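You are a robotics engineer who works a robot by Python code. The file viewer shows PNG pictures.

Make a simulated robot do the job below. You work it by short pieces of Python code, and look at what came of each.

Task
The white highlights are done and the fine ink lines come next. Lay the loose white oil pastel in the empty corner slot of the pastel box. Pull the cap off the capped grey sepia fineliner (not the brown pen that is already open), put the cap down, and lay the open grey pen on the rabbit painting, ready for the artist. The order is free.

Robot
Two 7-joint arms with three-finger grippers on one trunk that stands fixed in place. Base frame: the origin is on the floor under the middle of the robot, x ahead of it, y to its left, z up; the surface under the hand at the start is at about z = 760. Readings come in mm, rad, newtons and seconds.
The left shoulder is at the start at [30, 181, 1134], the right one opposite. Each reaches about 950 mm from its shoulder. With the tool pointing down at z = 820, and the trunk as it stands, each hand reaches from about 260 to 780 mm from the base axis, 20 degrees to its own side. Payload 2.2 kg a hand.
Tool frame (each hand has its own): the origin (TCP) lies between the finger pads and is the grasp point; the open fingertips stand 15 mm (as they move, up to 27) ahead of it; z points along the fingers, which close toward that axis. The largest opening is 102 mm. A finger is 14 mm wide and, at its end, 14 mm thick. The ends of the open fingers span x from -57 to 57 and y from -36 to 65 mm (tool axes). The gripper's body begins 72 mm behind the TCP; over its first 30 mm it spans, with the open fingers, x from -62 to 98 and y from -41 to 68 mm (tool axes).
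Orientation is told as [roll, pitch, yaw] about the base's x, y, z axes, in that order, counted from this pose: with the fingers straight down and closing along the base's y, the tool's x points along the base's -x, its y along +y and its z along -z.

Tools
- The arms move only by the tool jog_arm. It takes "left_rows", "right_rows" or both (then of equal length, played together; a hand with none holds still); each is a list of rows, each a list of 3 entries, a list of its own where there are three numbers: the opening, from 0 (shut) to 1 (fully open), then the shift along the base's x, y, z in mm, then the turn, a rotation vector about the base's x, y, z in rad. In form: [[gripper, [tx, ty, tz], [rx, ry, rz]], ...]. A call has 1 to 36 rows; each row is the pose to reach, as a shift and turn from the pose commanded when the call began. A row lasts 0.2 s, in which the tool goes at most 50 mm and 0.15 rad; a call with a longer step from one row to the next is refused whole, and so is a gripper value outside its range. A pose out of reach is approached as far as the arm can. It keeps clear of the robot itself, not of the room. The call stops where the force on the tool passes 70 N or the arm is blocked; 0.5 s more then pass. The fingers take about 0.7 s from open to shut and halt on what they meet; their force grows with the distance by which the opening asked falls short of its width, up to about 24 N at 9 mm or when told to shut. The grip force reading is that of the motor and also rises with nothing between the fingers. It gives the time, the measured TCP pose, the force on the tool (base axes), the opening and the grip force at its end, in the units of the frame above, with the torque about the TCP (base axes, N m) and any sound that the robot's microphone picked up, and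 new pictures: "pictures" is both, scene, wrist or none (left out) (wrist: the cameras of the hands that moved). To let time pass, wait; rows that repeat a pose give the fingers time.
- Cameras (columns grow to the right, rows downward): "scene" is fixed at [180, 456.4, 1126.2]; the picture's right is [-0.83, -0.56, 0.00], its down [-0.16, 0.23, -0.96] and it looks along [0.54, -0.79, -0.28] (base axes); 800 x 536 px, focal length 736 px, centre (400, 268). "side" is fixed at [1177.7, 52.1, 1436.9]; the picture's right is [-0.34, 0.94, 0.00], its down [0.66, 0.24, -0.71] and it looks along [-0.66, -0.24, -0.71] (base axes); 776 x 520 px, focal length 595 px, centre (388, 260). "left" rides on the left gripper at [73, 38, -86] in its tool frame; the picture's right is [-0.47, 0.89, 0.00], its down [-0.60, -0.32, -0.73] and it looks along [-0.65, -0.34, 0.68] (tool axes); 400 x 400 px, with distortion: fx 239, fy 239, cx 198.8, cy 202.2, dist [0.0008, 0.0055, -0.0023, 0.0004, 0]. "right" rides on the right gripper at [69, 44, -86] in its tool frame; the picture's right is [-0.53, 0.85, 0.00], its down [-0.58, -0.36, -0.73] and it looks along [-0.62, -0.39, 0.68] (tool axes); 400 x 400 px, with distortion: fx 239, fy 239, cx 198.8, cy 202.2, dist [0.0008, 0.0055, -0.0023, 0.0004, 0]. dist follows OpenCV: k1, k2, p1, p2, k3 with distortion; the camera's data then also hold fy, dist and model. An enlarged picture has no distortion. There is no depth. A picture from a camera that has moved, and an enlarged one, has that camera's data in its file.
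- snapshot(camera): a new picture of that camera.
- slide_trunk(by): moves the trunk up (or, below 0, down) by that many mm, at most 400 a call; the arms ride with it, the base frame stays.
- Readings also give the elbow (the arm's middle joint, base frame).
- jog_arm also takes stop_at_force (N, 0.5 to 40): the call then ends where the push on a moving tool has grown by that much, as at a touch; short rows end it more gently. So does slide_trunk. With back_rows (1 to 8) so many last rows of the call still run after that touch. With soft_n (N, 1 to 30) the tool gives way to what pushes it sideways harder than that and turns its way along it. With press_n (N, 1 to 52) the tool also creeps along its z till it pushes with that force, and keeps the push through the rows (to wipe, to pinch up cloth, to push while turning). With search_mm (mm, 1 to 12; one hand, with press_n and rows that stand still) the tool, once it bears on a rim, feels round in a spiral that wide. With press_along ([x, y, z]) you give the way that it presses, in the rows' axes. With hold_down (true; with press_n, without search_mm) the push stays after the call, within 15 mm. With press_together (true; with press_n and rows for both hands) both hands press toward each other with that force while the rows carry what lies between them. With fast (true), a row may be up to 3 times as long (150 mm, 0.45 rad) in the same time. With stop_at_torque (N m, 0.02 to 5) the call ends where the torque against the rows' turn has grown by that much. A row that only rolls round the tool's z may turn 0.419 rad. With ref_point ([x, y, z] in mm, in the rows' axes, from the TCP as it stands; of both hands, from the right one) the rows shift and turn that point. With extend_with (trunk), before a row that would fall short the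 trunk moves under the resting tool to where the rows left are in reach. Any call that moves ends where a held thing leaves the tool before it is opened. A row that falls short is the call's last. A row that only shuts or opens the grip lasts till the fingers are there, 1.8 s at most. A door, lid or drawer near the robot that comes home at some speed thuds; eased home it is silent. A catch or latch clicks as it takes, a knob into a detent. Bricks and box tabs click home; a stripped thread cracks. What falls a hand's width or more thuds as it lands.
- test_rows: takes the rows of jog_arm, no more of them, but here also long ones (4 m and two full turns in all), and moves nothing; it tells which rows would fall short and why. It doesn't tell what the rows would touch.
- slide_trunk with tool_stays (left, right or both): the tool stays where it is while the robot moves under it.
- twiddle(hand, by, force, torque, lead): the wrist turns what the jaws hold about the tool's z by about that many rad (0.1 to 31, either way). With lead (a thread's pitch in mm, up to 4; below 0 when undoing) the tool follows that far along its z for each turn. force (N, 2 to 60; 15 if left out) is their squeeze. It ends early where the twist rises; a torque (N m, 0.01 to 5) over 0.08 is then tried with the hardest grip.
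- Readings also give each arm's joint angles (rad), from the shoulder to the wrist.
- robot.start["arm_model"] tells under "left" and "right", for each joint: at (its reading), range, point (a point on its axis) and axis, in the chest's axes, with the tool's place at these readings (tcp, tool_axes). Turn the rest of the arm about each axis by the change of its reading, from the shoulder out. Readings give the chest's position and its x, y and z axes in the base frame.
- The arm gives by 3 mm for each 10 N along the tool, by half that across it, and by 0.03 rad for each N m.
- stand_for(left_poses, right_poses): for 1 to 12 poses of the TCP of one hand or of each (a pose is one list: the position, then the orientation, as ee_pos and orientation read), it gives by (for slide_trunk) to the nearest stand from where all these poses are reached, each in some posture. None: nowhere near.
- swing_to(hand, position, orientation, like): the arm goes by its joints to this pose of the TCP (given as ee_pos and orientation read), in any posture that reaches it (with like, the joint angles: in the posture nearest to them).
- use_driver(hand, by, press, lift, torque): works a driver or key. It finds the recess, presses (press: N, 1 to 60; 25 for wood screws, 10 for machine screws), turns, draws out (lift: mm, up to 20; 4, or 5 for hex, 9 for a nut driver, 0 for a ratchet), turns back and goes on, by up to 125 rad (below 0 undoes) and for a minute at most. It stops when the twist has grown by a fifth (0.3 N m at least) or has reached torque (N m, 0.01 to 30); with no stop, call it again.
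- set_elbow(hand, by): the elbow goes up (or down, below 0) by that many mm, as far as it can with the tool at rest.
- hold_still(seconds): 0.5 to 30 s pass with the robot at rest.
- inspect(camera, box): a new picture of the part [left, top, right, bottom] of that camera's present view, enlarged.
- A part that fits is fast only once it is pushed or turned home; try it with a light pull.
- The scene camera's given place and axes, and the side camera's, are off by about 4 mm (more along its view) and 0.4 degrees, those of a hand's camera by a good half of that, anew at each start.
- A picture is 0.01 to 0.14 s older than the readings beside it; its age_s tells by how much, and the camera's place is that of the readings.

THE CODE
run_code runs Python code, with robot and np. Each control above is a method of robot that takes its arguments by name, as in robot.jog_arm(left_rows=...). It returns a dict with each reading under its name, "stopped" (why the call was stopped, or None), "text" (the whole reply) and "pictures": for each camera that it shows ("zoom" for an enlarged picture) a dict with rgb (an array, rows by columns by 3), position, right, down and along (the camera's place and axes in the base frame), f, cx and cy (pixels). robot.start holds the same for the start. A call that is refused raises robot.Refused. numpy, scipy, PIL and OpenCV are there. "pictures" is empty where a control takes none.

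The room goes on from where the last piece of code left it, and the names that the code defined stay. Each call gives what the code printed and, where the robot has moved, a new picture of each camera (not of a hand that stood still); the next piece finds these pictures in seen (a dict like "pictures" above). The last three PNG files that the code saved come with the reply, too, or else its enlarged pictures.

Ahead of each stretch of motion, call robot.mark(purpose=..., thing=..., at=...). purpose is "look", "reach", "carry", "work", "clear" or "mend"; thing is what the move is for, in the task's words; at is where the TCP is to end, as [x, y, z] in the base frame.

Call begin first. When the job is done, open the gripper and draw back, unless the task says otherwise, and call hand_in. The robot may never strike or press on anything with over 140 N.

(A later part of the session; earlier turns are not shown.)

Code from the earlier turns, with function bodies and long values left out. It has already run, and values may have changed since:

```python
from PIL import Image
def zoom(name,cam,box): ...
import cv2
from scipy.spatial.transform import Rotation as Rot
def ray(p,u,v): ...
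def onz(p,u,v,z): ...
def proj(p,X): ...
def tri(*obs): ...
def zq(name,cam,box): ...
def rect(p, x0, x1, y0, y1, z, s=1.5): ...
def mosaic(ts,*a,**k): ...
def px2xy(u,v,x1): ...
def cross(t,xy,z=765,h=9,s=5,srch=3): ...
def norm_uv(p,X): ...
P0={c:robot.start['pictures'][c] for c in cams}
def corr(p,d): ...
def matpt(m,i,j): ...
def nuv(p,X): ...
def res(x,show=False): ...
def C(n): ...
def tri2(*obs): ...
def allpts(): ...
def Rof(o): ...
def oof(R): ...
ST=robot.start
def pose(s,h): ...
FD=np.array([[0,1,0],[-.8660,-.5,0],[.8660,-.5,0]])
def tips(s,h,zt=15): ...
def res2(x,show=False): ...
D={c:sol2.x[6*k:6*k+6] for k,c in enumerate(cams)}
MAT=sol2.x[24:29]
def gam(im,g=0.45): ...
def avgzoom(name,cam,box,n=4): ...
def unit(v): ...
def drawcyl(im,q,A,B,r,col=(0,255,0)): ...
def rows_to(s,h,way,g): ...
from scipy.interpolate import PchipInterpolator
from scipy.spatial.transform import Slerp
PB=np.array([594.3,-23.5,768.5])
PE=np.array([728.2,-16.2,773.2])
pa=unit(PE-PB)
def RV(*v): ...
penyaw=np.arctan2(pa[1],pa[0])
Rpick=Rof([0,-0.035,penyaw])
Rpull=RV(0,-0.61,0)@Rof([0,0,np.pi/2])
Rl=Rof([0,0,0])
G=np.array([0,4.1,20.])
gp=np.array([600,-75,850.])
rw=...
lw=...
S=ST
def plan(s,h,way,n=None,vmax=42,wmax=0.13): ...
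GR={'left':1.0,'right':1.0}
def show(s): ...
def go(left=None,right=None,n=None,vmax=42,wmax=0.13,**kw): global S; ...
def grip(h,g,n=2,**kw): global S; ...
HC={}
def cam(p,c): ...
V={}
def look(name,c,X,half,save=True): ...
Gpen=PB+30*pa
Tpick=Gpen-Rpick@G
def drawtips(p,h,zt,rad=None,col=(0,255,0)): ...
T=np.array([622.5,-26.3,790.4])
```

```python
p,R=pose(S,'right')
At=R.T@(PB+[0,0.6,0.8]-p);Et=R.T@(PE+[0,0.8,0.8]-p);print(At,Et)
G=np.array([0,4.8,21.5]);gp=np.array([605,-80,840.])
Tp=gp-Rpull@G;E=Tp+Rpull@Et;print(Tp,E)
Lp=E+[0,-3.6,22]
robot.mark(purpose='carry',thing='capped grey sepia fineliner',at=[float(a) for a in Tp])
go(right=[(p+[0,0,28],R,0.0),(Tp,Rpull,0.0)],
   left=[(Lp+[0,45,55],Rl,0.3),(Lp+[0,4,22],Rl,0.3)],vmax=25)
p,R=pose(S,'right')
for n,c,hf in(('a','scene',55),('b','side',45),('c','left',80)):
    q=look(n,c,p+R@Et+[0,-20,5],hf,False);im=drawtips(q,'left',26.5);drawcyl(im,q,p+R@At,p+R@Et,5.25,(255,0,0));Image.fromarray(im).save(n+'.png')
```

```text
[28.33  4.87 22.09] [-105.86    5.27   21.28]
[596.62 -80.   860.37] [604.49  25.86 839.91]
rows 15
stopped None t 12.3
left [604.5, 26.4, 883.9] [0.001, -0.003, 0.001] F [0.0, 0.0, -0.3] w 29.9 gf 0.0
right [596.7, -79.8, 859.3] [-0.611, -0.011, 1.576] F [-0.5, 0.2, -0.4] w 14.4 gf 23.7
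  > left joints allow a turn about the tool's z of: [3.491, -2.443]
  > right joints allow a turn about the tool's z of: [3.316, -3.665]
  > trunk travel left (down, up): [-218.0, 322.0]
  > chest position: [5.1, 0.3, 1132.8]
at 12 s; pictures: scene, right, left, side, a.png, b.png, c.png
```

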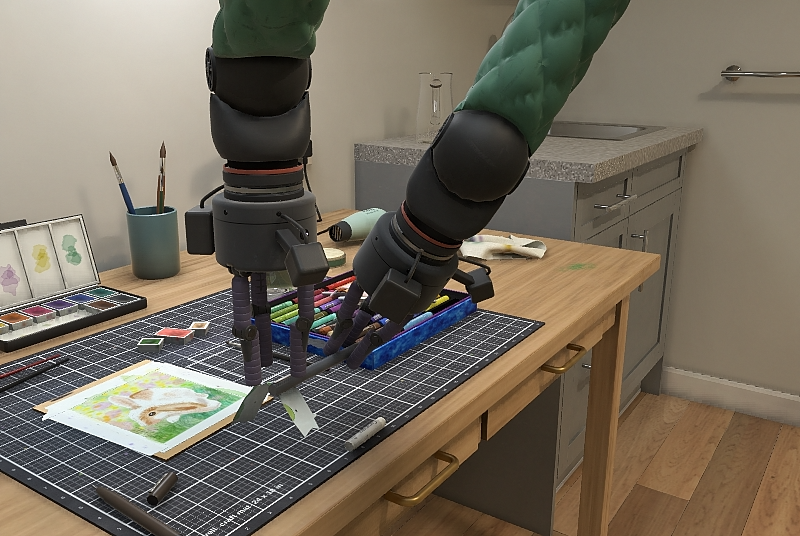

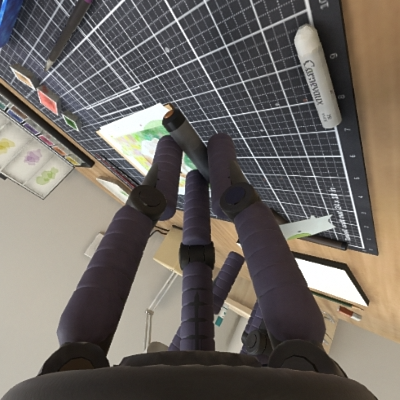

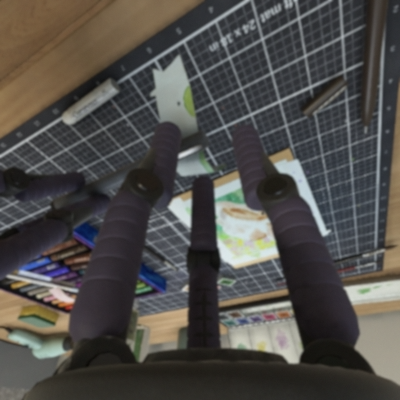

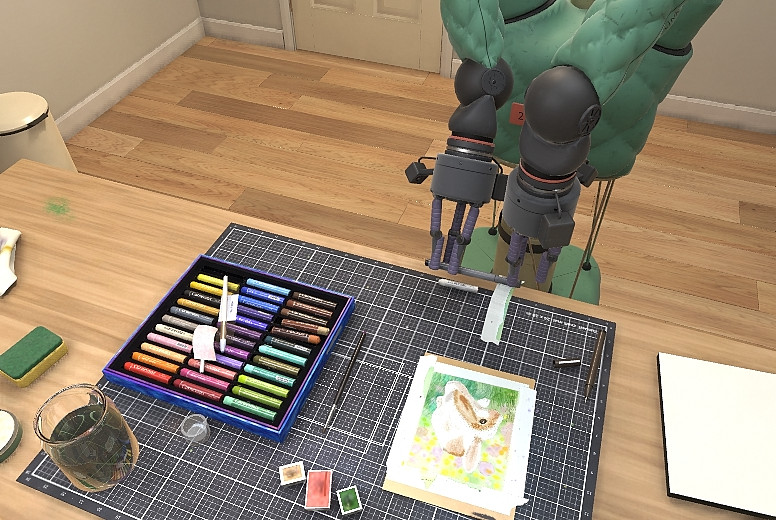

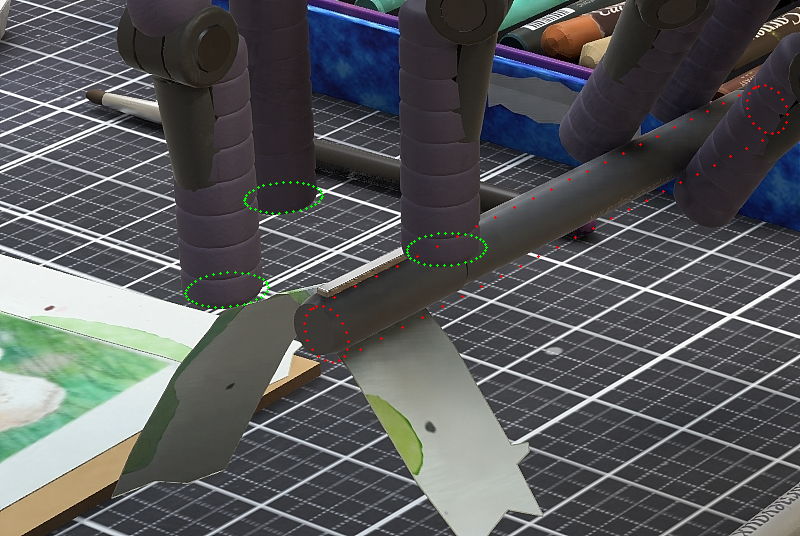

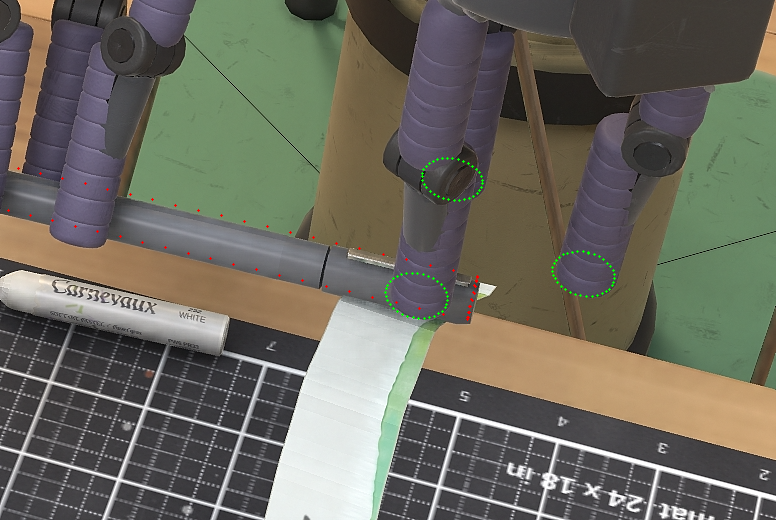

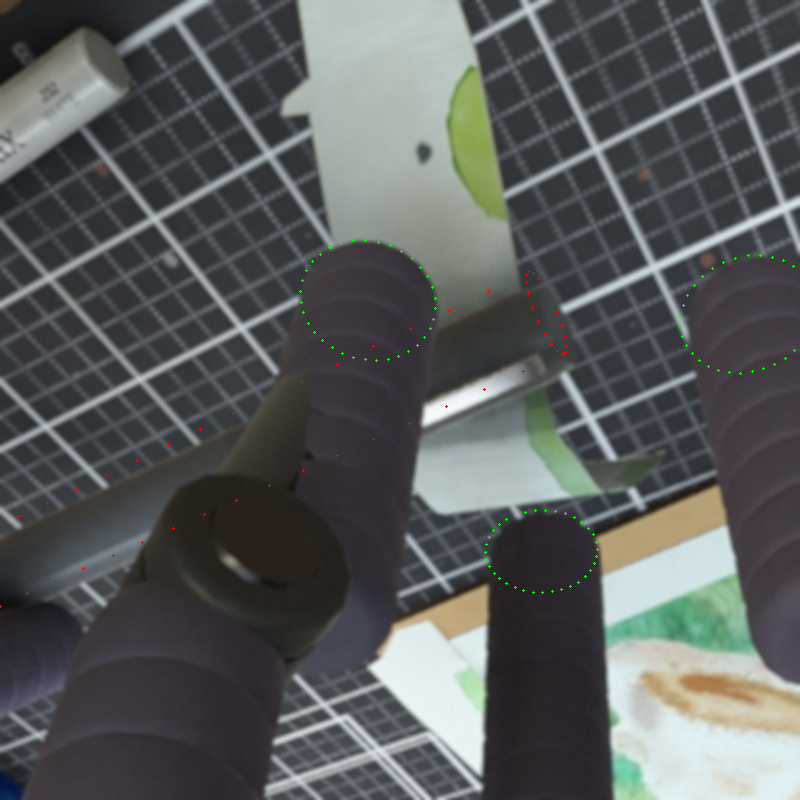

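```python
look('a','side',[790,10,766],100)
look('b','scene',[760,40,775],95)
look('c','scene',[606,15,825],50)
print(S['text'])
```

```text
time_s: 12.3
left_ee_pos: [604.5, 26.4, 883.9]
left_orientation: [0.001, -0.003, 0.001]
left_wrist_force: [0.0, 0.0, -0.3]
left_ft_torque: [0.02, 0.02, 0.0]
left_width: 29.9
left_gripper_force: 0.0
left_joint angles: [-0.239, 0.932, 0.141, 1.36, -0.466, 0.843, 0.574]
left_elbow: [354.8, 166.1, 1318.6]
right_ee_pos: [596.7, -79.8, 859.3]
right_orientation: [-0.611, -0.011, 1.576]
right_wrist_force: [-0.5, 0.2, -0.4]
right_ft_torque: [0.03, 0.0, 0.01]
right_width: 14.4
right_gripper_force: 23.7
right_joint angles: [-0.147, 0.45, 0.801, 1.501, -2.086, 0.415, 0.473]
right_elbow: [298.3, -208.7, 1326.6]
left joints allow a turn about the tool's z of: [3.491, -2.443]
right joints allow a turn about the tool's z of: [3.316, -3.665]
trunk travel left (down, up): [-218.0, 322.0]
chest position: [5.1, 0.3, 1132.8]
chest axes: [[1.0, 0.0, -0.0038], [0.0, 1.0, 0.0002], [0.0038, -0.0002, 1.0]]
at 12 s; pictures: a.png, b.png, c.png
```

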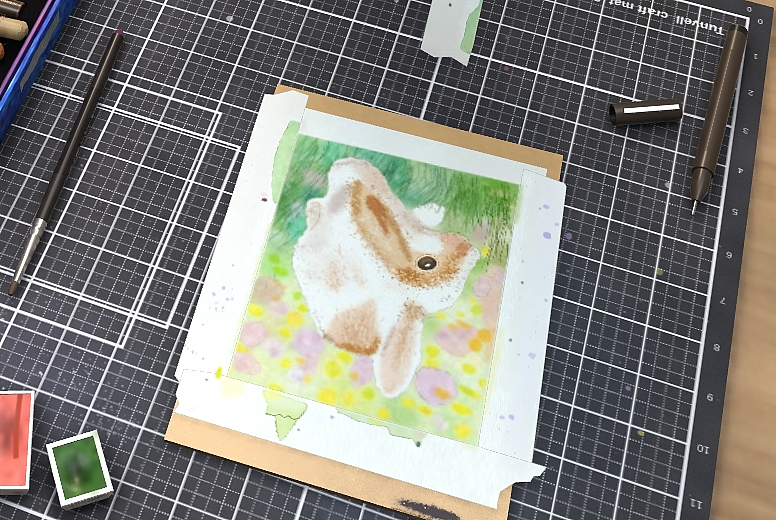

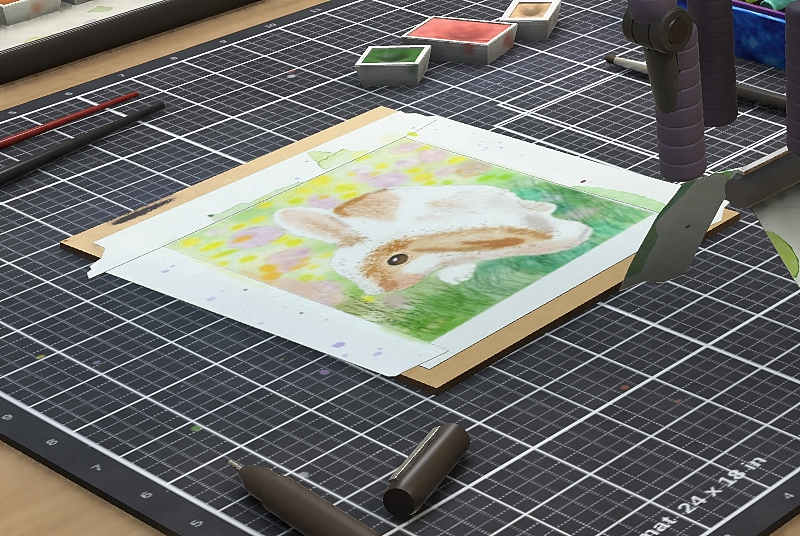

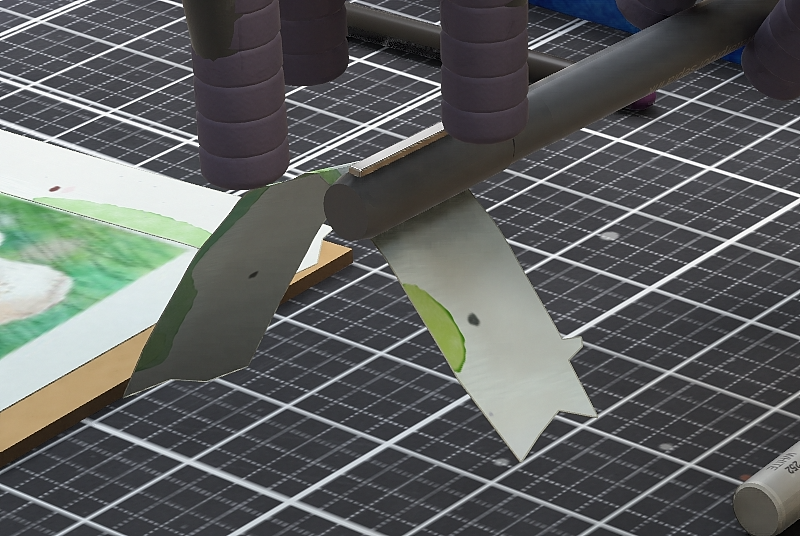

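```python
B0=np.array([[682.8,-107.0],[709.9,39.9],[907.05,4.0],[879.0,-142.8]])
B1=[tri((V['a'],277,84),(V['b'],738,212)),tri((V['a'],563,155),(V['b'],437,387)),(onz(V['b'],60,243,766.3),0),tri((V['a'],164,439),(V['b'],386,106))]
for b in B1: print(b)
B1=np.array([b[0][:2] for b in B1])
def board(B):
    d=(B[2]+B[3]-B[0]-B[1]);return B.mean(0),np.degrees(np.arctan2(d[1],d[0]))
print(board(B0),board(B1))
V['tape_scene']=V['c']
look('a','side',[635,12,825],42);V['tape_side']=V['a']
look('b','left',[615,12,825],70);V['tape_left']=V['b']
look('c','right',[585,12,820],45);V['tape_right']=V['c']
```

```text
(array([705.38, -73.43, 766.59]), array([0.22, 0.22]))
(array([696.98,  76.01, 766.51]), array([0., 0.]))
(array([895.45,  88.44, 766.3 ]), 0)
(array([903.73, -62.61, 765.66]), array([0.82, 0.82]))
(array([794.69, -51.48]), np.float64(-10.330480728903673)) (array([800.38,   7.1 ]), np.float64(3.353730053037062))
at 12 s; pictures: a.png, b.png, c.png
```

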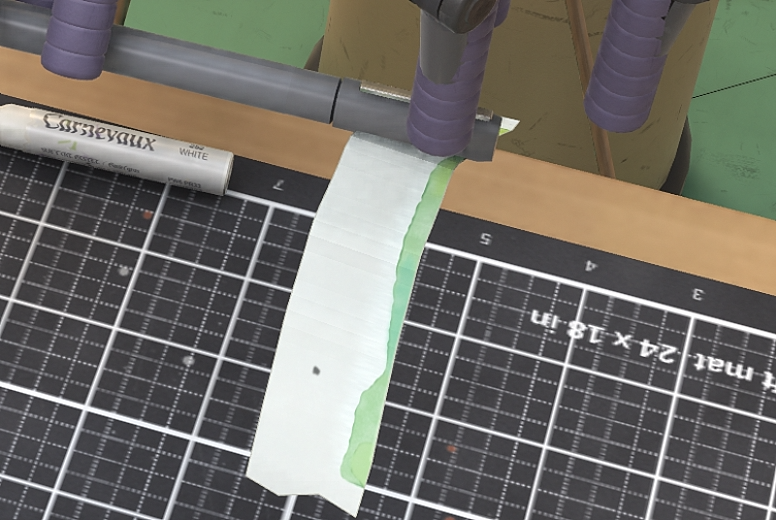

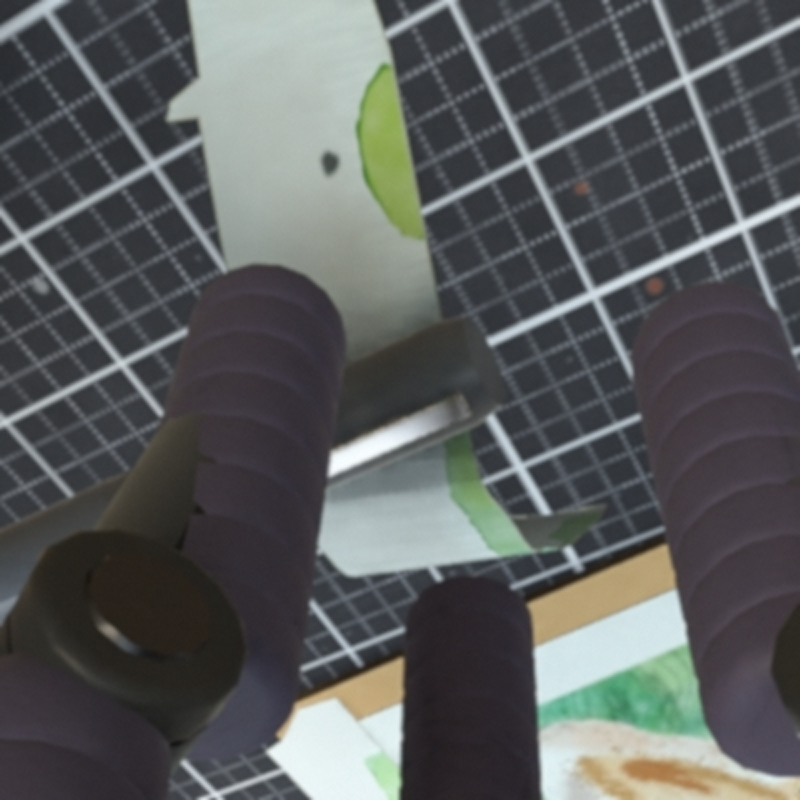

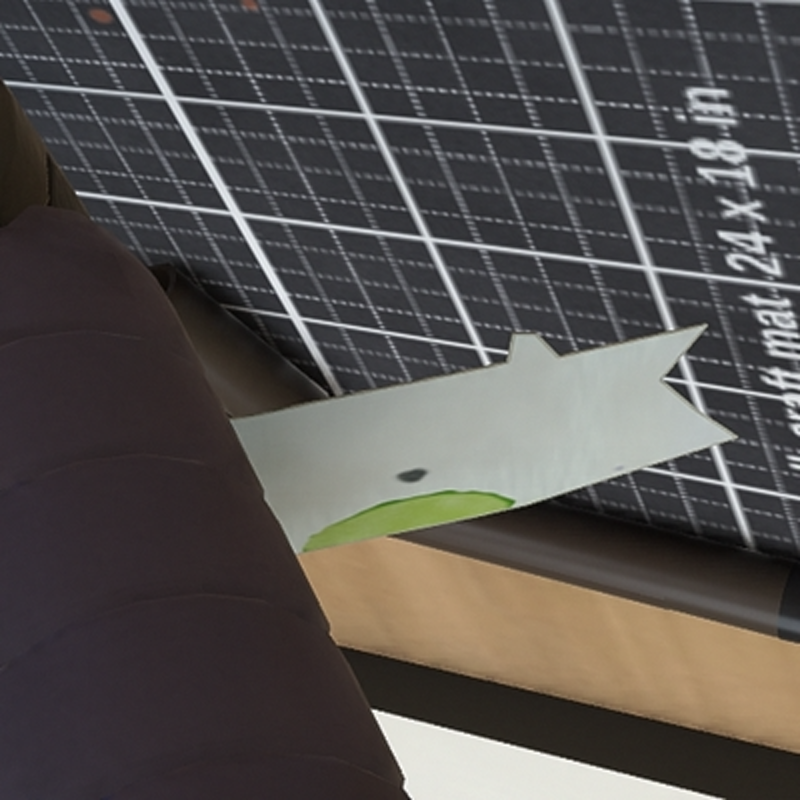

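```python
def bframe(B):
    c,a=board(B);a=np.radians(a);u=np.array([np.cos(a),np.sin(a),0]);w=np.array([-np.sin(a),np.cos(a),0])
    return np.r_[(B[0]+B[1])/2,766.5],u,w,a
n1,u1,w1,a1=bframe(B1);n0,u0,w0,a0=bframe(B0)
rr=46.
Ld1=n1+u1*(10-rr/2)+[0,0,21];Rd1=Rof([0,0,a1-np.pi/6])
Ld0=n0+u0*(10-rr/2)+[0,0,21];Rd0=Rof([0,0,a0-np.pi/6])
print(Ld1,Ld0)
def mixR(A,B,t): return Slerp([0,1],Rot.from_matrix([A,B]))(t).as_matrix()
pr,Rr=pose(S,'right');pl,Rl_=pose(S,'left')
rw=[([582,-135,866],mixR(Rr,Rpick,0.22),0.0),([525,-165,900],Rpick,0.0)]
lw=[([622,42,892],mixR(Rl_,Rd1,0.3),0.32),([675,15,860],mixR(Rl_,Rd1,0.8),0.65),(Ld1+[0,0,14],Rd1,0.77)]
a=plan(S,'right',rw,None,25);b=plan(S,'left',lw,len(a),25)
for x,y in zip(a,b):
    P=pr+x[1];R=RV(*x[2])@Rr;E=P+R@Et;Q=pl+y[1];RL=RV(*y[2])@Rl_
    F=np.array([Q+RL@(d*(y[0]*50+8)+[0,0,25]) for d in FD])
    Tm=np.array([P+R@(Et+[5-0.23*s,s,5]) for s in np.linspace(-90,55,15)])
    print(E,Q,'horizontal gap tape-finger',np.linalg.norm(Tm[:,None,:2]-F[None,:,:2],axis=2).min().round()-7,'tip z',F[:,2].min().round())
print(robot.test_rows(right_rows=a,left_rows=b)['text'])
```

```text
[688.2    0.53 787.5 ] [683.56 -31.22 787.5 ]
[605.42  21.03 841.3 ] [606.16  28.71 885.26] horizontal gap tape-finger -2.0 tip z 860.0
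[609.57   4.26 845.05] [611.22  35.22 888.78] horizontal gap tape-finger 8.0 tip z 864.0
[616.34 -21.87 851.  ] [620.14  41.77 891.9 ] horizontal gap tape-finger 35.0 tip z 867.0
[622.67 -37.6  856.61] [630.49  40.58 890.73] horizontal gap tape-finger 42.0 tip z 866.0
[628.38 -49.36 861.74] [642.72  35.7  886.13] horizontal gap tape-finger 43.0 tip z 861.0
[633.3  -61.88 866.29] [655.17  28.89 879.12] horizontal gap tape-finger 44.0 tip z 854.0
[637.19 -75.01 870.26] [666.14  21.76 870.7 ] horizontal gap tape-finger 45.0 tip z 846.0
[639.88 -88.6  873.63] [673.91  15.93 861.87] horizontal gap tape-finger 48.0 tip z 837.0
[ 641.17 -102.47  876.43] [678.44  11.97 852.61] horizontal gap tape-finger 54.0 tip z 828.0
[ 640.92 -116.41  878.67] [682.43   8.38 841.34] horizontal gap tape-finger 61.0 tip z 816.0
[ 639.01 -130.21  880.41] [685.62   5.16 828.31] horizontal gap tape-finger 70.0 tip z 803.0
[ 635.34 -143.63  881.69] [687.65   2.38 813.86] horizontal gap tape-finger 81.0 tip z 789.0
[ 632.26 -151.4   882.27] [688.16   0.96 804.65] horizontal gap tape-finger 87.0 tip z 780.0
[ 631.09 -153.94  882.44] [688.2    0.53 801.5 ] horizontal gap tape-finger 90.0 tip z 776.0
every row is in reach
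at 12 s; pictures: scene, side
```

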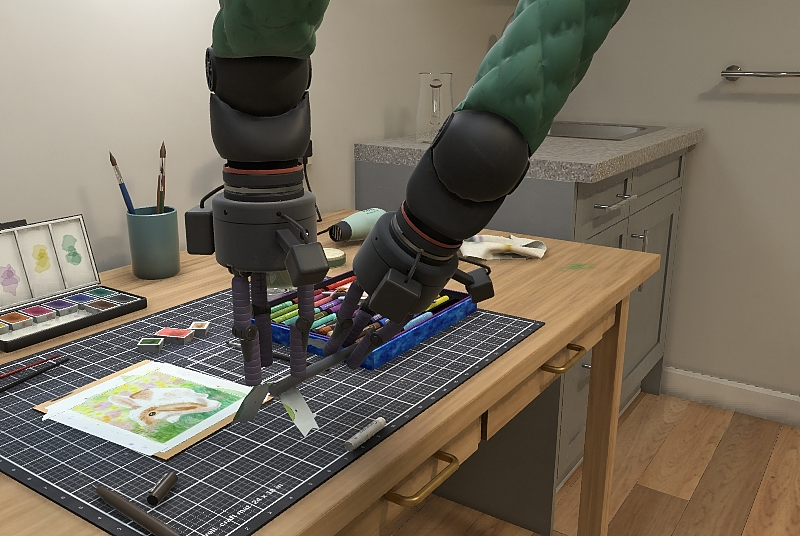

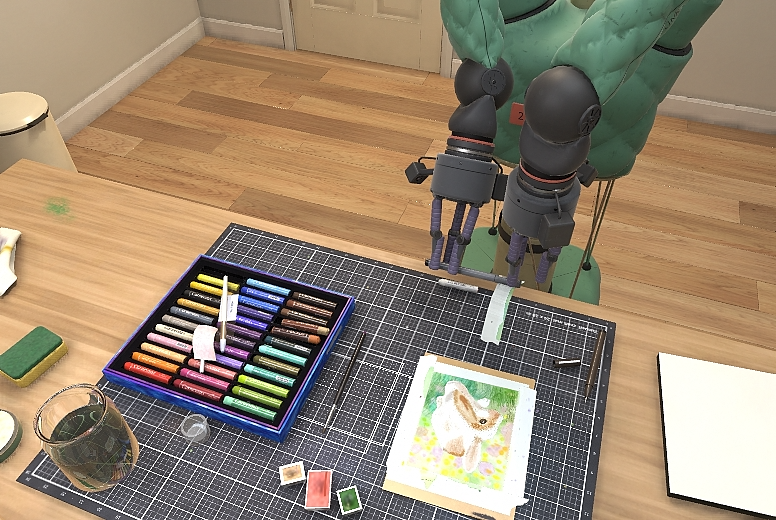

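```python
robot.mark(purpose='mend',thing='rabbit painting',at=[float(a) for a in Ld1])
go(right=rw,left=lw,vmax=25)
p,R=pose(S,'right')
q=look('a','scene',n1,70,False);Image.fromarray(drawtips(q,'left',21)).save('a.png')
look('b','scene',p+R@Et+[-15,-10,-25],60)
look('c','side',p+R@Et+[-15,-10,-25],50)
```

```text
rows 14
stopped None t 16.0
left [687.7, 0.1, 800.5] [0.001, -0.001, -0.468] F [-0.1, -0.5, 0.1] w 77.0 gf 0.0
right [526.7, -165.9, 899.4] [0.001, -0.027, 0.064] F [-0.5, -0.4, -0.2] w 14.4 gf 24.4
  > left joints allow a turn about the tool's z of: [2.967, -2.967]
  > right joints allow a turn about the tool's z of: [2.618, -3.491]
  > trunk travel left (down, up): [-218.0, 322.0]
  > chest position: [5.4, -0.2, 1132.8]
at 16 s; pictures: scene, right, left, side, a.png, b.png, c.png
```

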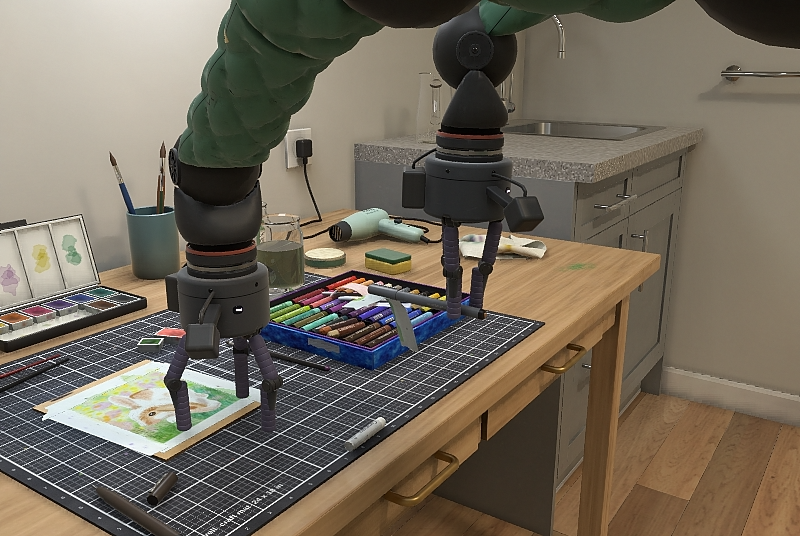

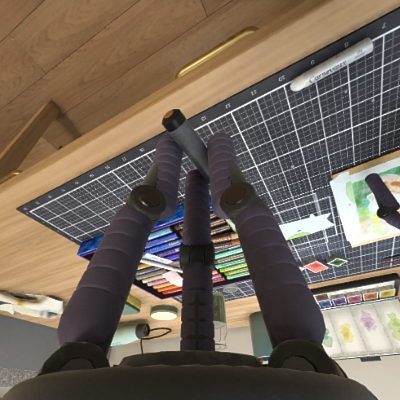

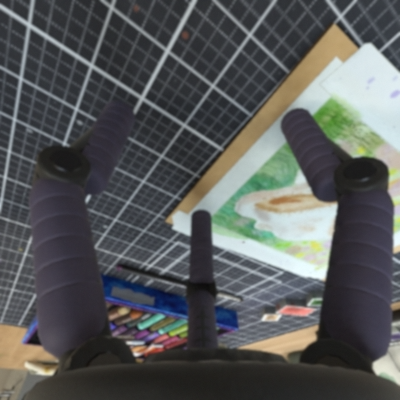

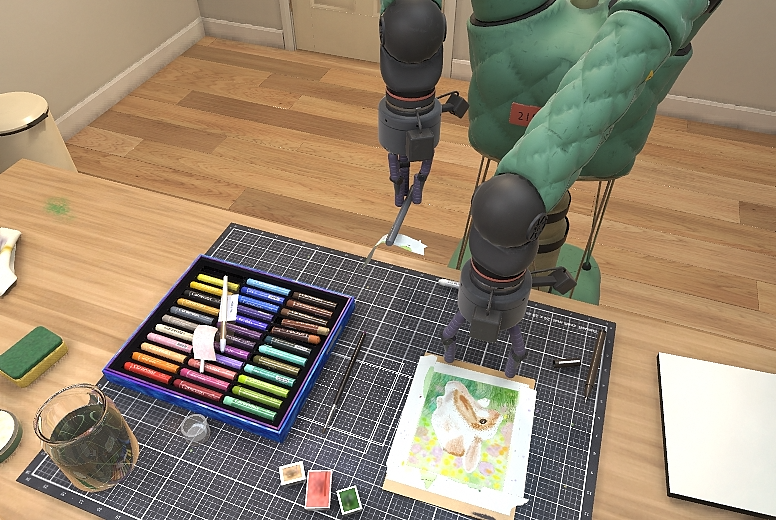

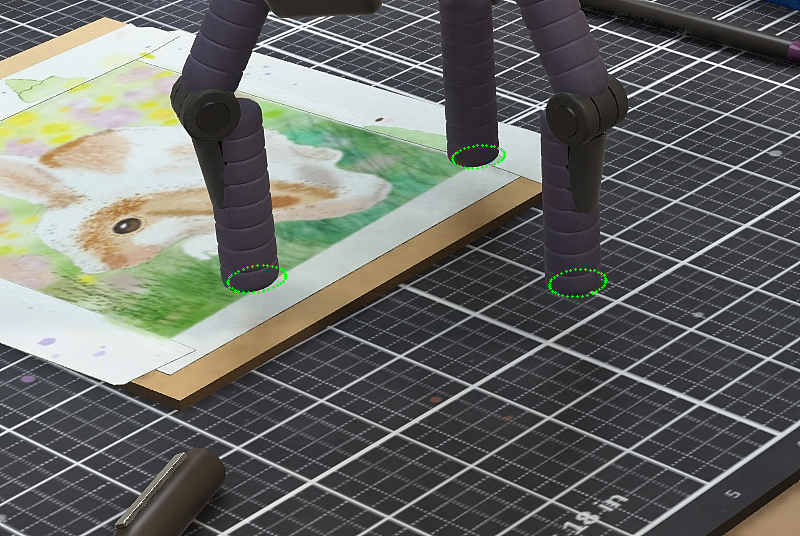

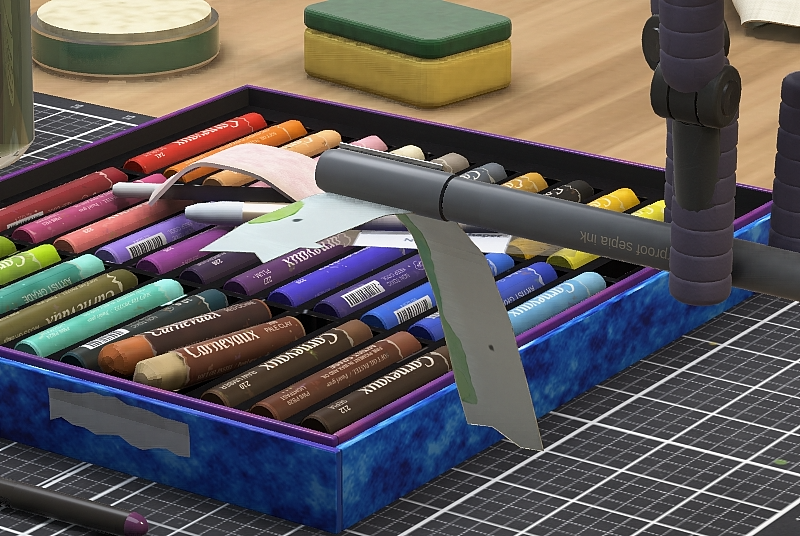

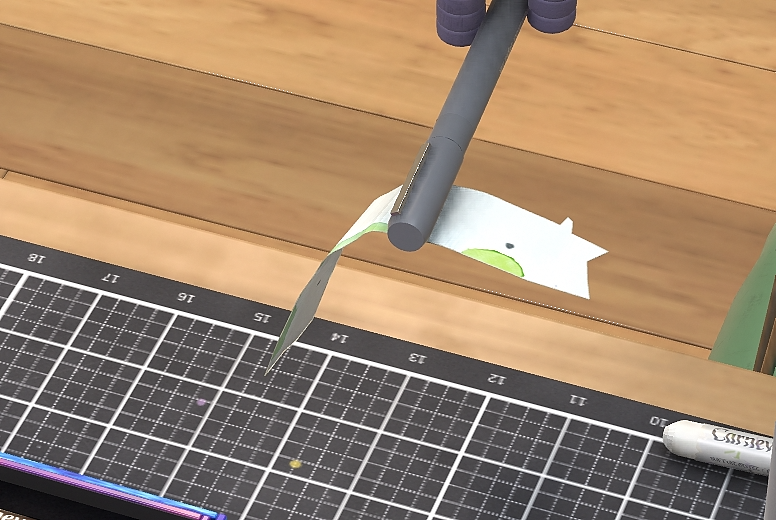

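```python
V['t2s']=V['b'];V['t2d']=V['c'];pT,RT=pose(S,'right')
for nm,a,b in(('long far',(470,421),(266,375)),('long near',(542,451),(311,321)),('short far',(200,251),(590,299)),('short near',(268,262),(608,252)),('cap end',(328,172),(405,235))):
    X,e=tri((V['t2s'],*a),(V['t2d'],*b));print(nm,X,e,RT.T@(X-pT))
go(left=[(Ld1+[0,0,-2],Rd1,0.77)],vmax=3,stop_at_force=3)
```

```text
long far [ 622.25 -199.83  803.52] [0.33 0.33] [-90.56 -40.07  98.32]
long near [ 597.4  -195.82  802.74] [0.01 0.01] [-66.   -34.48  98.45]
short far [ 631.89 -103.27  875.49] [0.15 0.15] [-108.3    55.75   26.9 ]
short near [ 613.6  -104.45  875.86] [0.56 0.56] [-89.99  55.74  26.04]
cap end [ 632.19 -153.65  881.44] [0.27 0.27] [-105.54    5.46   20.82]
rows 7
stopped stopped in row 7 (left hand): the force on the tool changed by as much as was asked; the commanded pose now lies on the row's line, as far along as the tool got t 18.0
left [689.5, 0.9, 787.8] [0.001, -0.001, -0.468] F [0.7, -0.3, -0.1] w 77.0 gf 0.0
right [526.4, -166.2, 899.6] [0.001, -0.028, 0.053] F [0.4, 0.3, 0.0] w 14.4 gf 23.7
  > left joints allow a turn about the tool's z of: [2.967, -2.967]
  > trunk travel left (down, up): [-218.0, 322.0]
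  > chest position: [5.4, -0.2, 1132.7]
  > stopped in row 7 (left hand): the force on the tool changed by as much as was asked; the commanded pose now lies on the row's line, as far along as the tool got
at 18 s; pictures: scene, left, side
```

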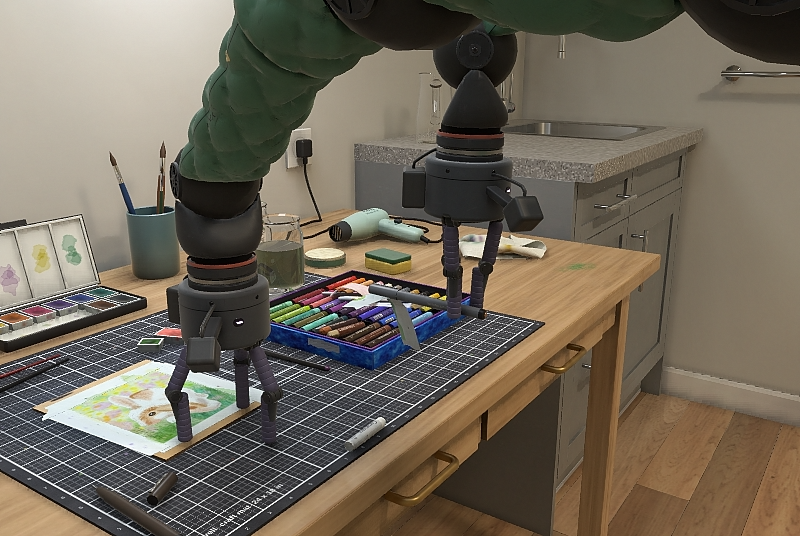

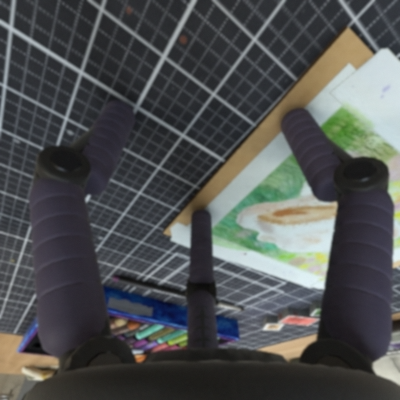

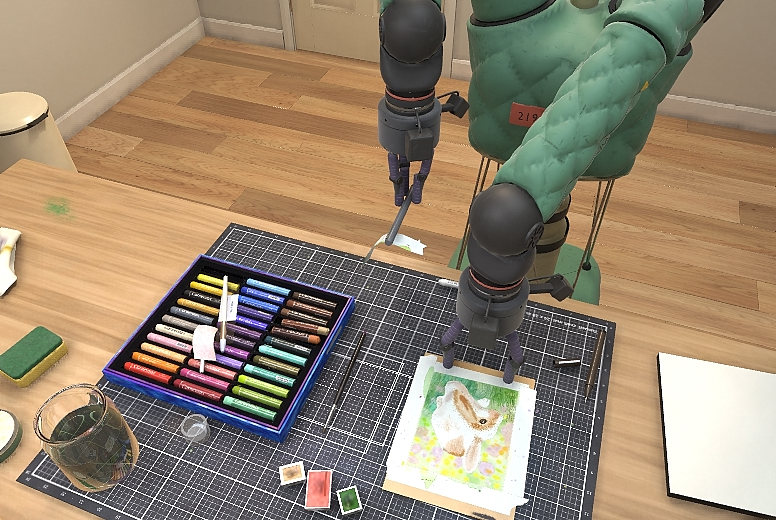

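```python
robot.mark(purpose='mend',thing='rabbit painting',at=[float(a) for a in Ld0])
dP=Ld0-Ld1;da=a0-a1
ts=[0,0,0]+list((1-np.cos(np.linspace(0,np.pi,10)[1:]))/2)
rows=[[0.77,[float(dP[0]*t),float(dP[1]*t),-1.0],[0,0,float(da*t)]] for t in ts]
r=robot.jog_arm(left_rows=rows,press_n=6);S={**S,**r};show(S)
for n,c,hf in(('a','side',100),('b','scene',95)):
    q=look(n,c,[790,-40,766],hf,False);im=q['rgb'].copy()
    for u,v in proj(q,np.c_[B0,np.full(4,766.5)]): cv2.circle(im,(int(u),int(v)),3,(255,0,0),1)
    Image.fromarray(im).save(n+'.png')
```

```text
stopped None t 20.8
left [685.4, -30.5, 787.9] [0.004, -0.006, -0.698] F [-0.8, 2.1, 6.8] w 77.6 gf 2.0
right [525.1, -164.3, 900.4] [0.001, -0.028, 0.053] F [0.1, 0.7, -0.6] w 14.4 gf 24.2
  > left joints allow a turn about the tool's z of: [2.618, -3.142]
  > trunk travel left (down, up): [-218.0, 322.0]
  > chest position: [4.7, -0.1, 1132.8]
at 21 s; pictures: scene, left, side, a.png, b.png
```

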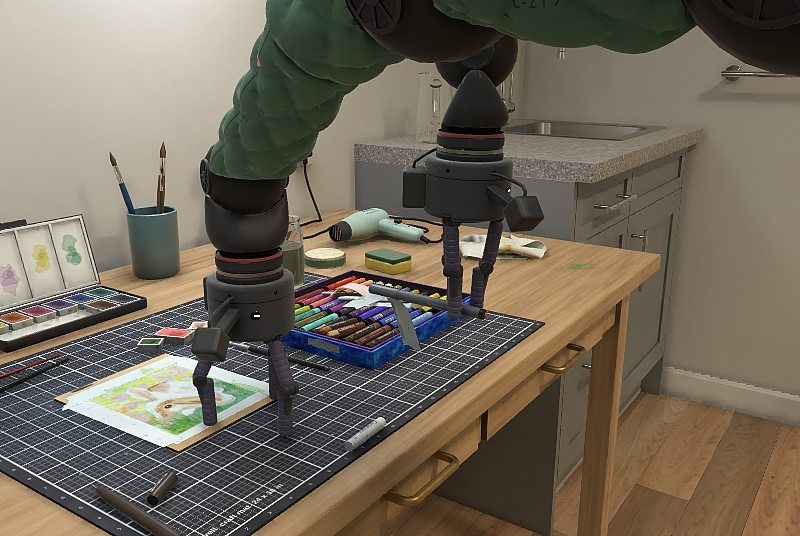

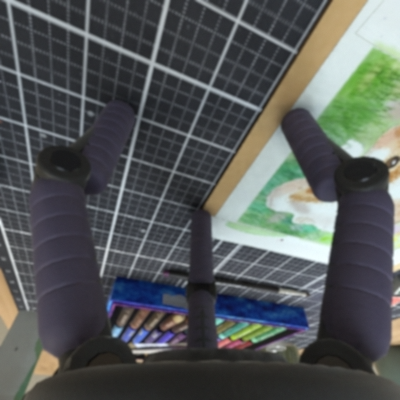

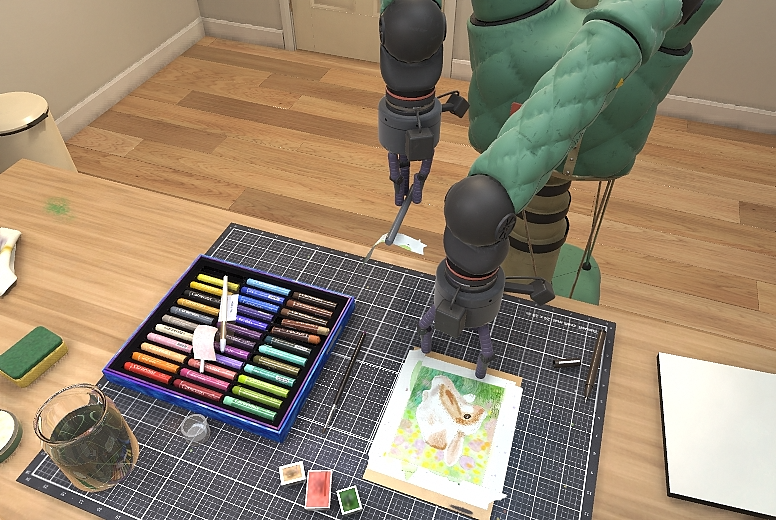

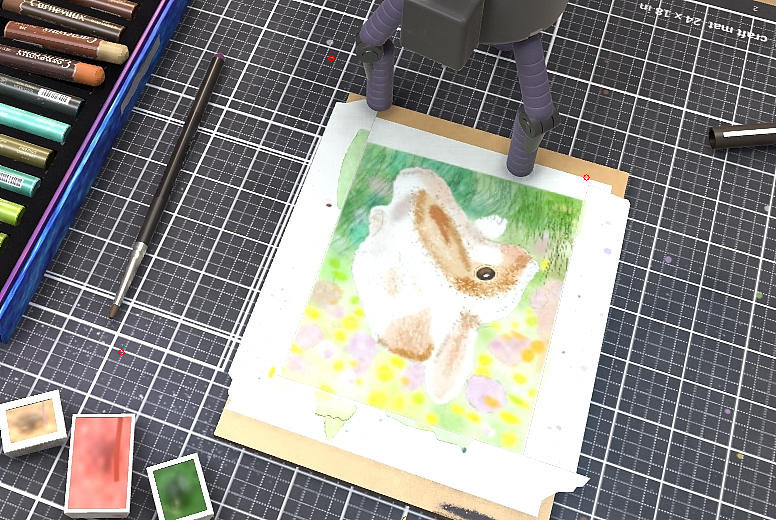

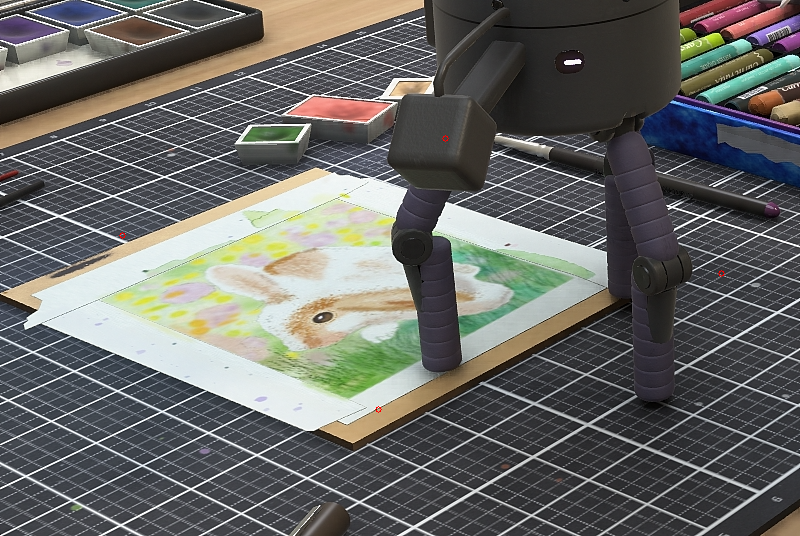

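```python
c1=onz(V['a'],348,94,766.5);c2=tri((V['a'],628,172),(V['b'],353,442))[0];c4=tri((V['a'],215,435),(V['b'],318,168))[0]
B2=np.array([c1,c2,c2+c4-c1,c4])[:,:2];print(B2,board(B2),board(B2)[0]-board(B0)[0])
q=look('a','scene',[800,65,766],45)
q=look('b','side',[760,65,766],55)
q=look('c','left',[730,60,766],60)
```

```text
[[702.03 -90.93]
 [699.43  59.01]
 [897.44  62.45]
 [900.04 -87.49]] (array([799.73, -14.24]), np.float64(0.9949824499366626)) [ 5.05 37.24]
at 21 s; pictures: a.png, b.png, c.png
```

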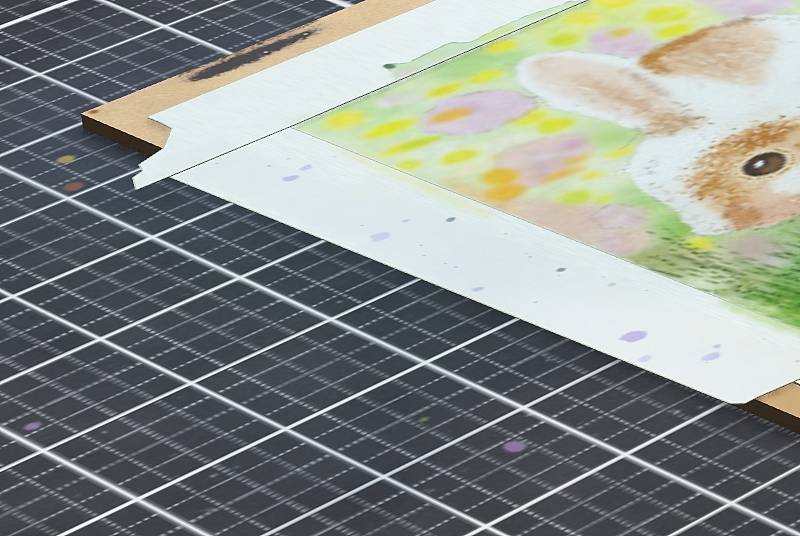

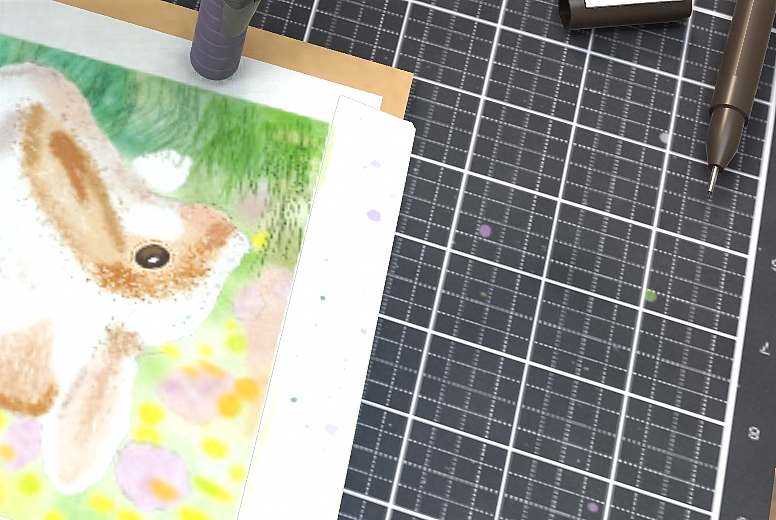

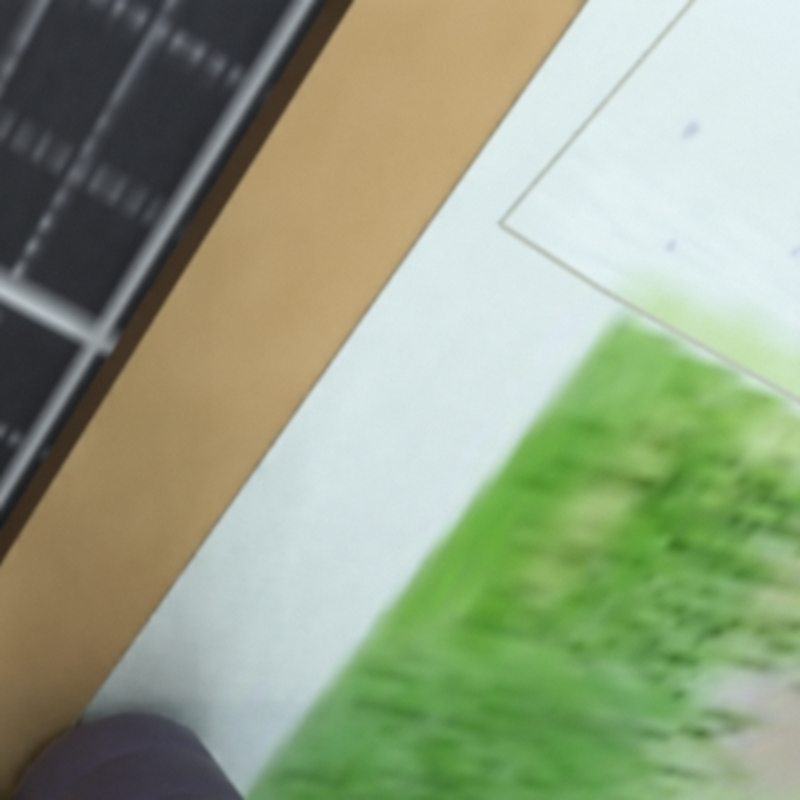

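```python
n2,u2,w2,a2=bframe(B2)
Ld2=n2+u2*(12-rr/2)+2*w2+[0,0,21.3];Rd2=Rof([0,0,a2-np.pi/6])
Ld0=n0+u0*(12-rr/2)+2*w0+[0,0,21.3]
robot.mark(purpose='mend',thing='rabbit painting',at=[float(a) for a in Ld0])
pl,Rl_=pose(S,'left')
go(left=[(pl+[0,0,7],Rl_,0.77),(Ld2+[0,0,7],Rd2,0.77),(Ld2+[0,0,0.7],Rd2,0.77)],vmax=8)
dP=Ld0-Ld2;da=a0-a2
ts=[0,0,0,0,0]+list((1-np.cos(np.linspace(0,np.pi,11)[1:]))/2)
rows=[[0.77,[float(dP[0]*t),float(dP[1]*t),-1.5],[0,0,float(da*t)]] for t in ts]
r=robot.jog_arm(left_rows=rows,press_n=15);S={**S,**r};show(S)
def chk():
  for n,c,hf in(('a','side',105),('b','scene',100)):
    q=look(n,c,[790,-40,766],hf,False);im=q['rgb'].copy()
    for u,v in proj(q,np.c_[B0,np.full(4,766.5)]): cv2.circle(im,(int(u),int(v)),3,(255,0,0),1)
    for u,v in proj(q,matpt(MAT,[3,6,9,12,3,3],[3,3,3,3,6,9])): cv2.circle(im,(int(u),int(v)),3,(0,255,0),1)
    Image.fromarray(im).save(n+'.png')
chk()
```

```text
rows 8
stopped None t 22.6
left [689.0, -16.2, 788.4] [0.0, -0.001, -0.512] F [-0.6, -0.7, 4.5] w 76.9 gf 0.1
right [525.0, -164.5, 900.4] [0.003, -0.028, 0.053] F [-0.8, 1.0, 0.1] w 14.4 gf 23.7
  > left joints allow a turn about the tool's z of: [2.793, -2.967]
  > trunk travel left (down, up): [-218.0, 322.0]
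  > chest position: [4.2, -0.9, 1132.5]
stopped None t 26.0
left [689.1, -26.9, 786.3] [0.017, -0.004, -0.689] F [-1.4, 7.0, 15.6] w 78.8 gf 4.7
right [524.9, -164.0, 900.6] [0.001, -0.028, 0.053] F [-0.1, 0.5, 0.2] w 14.4 gf 23.9
  > left joints allow a turn about the tool's z of: [2.618, -3.316]
  > trunk travel left (down, up): [-218.0, 322.0]
  > chest position: [2.8, 0.4, 1130.9]
at 26 s; pictures: scene, left, side, a.png, b.png
```

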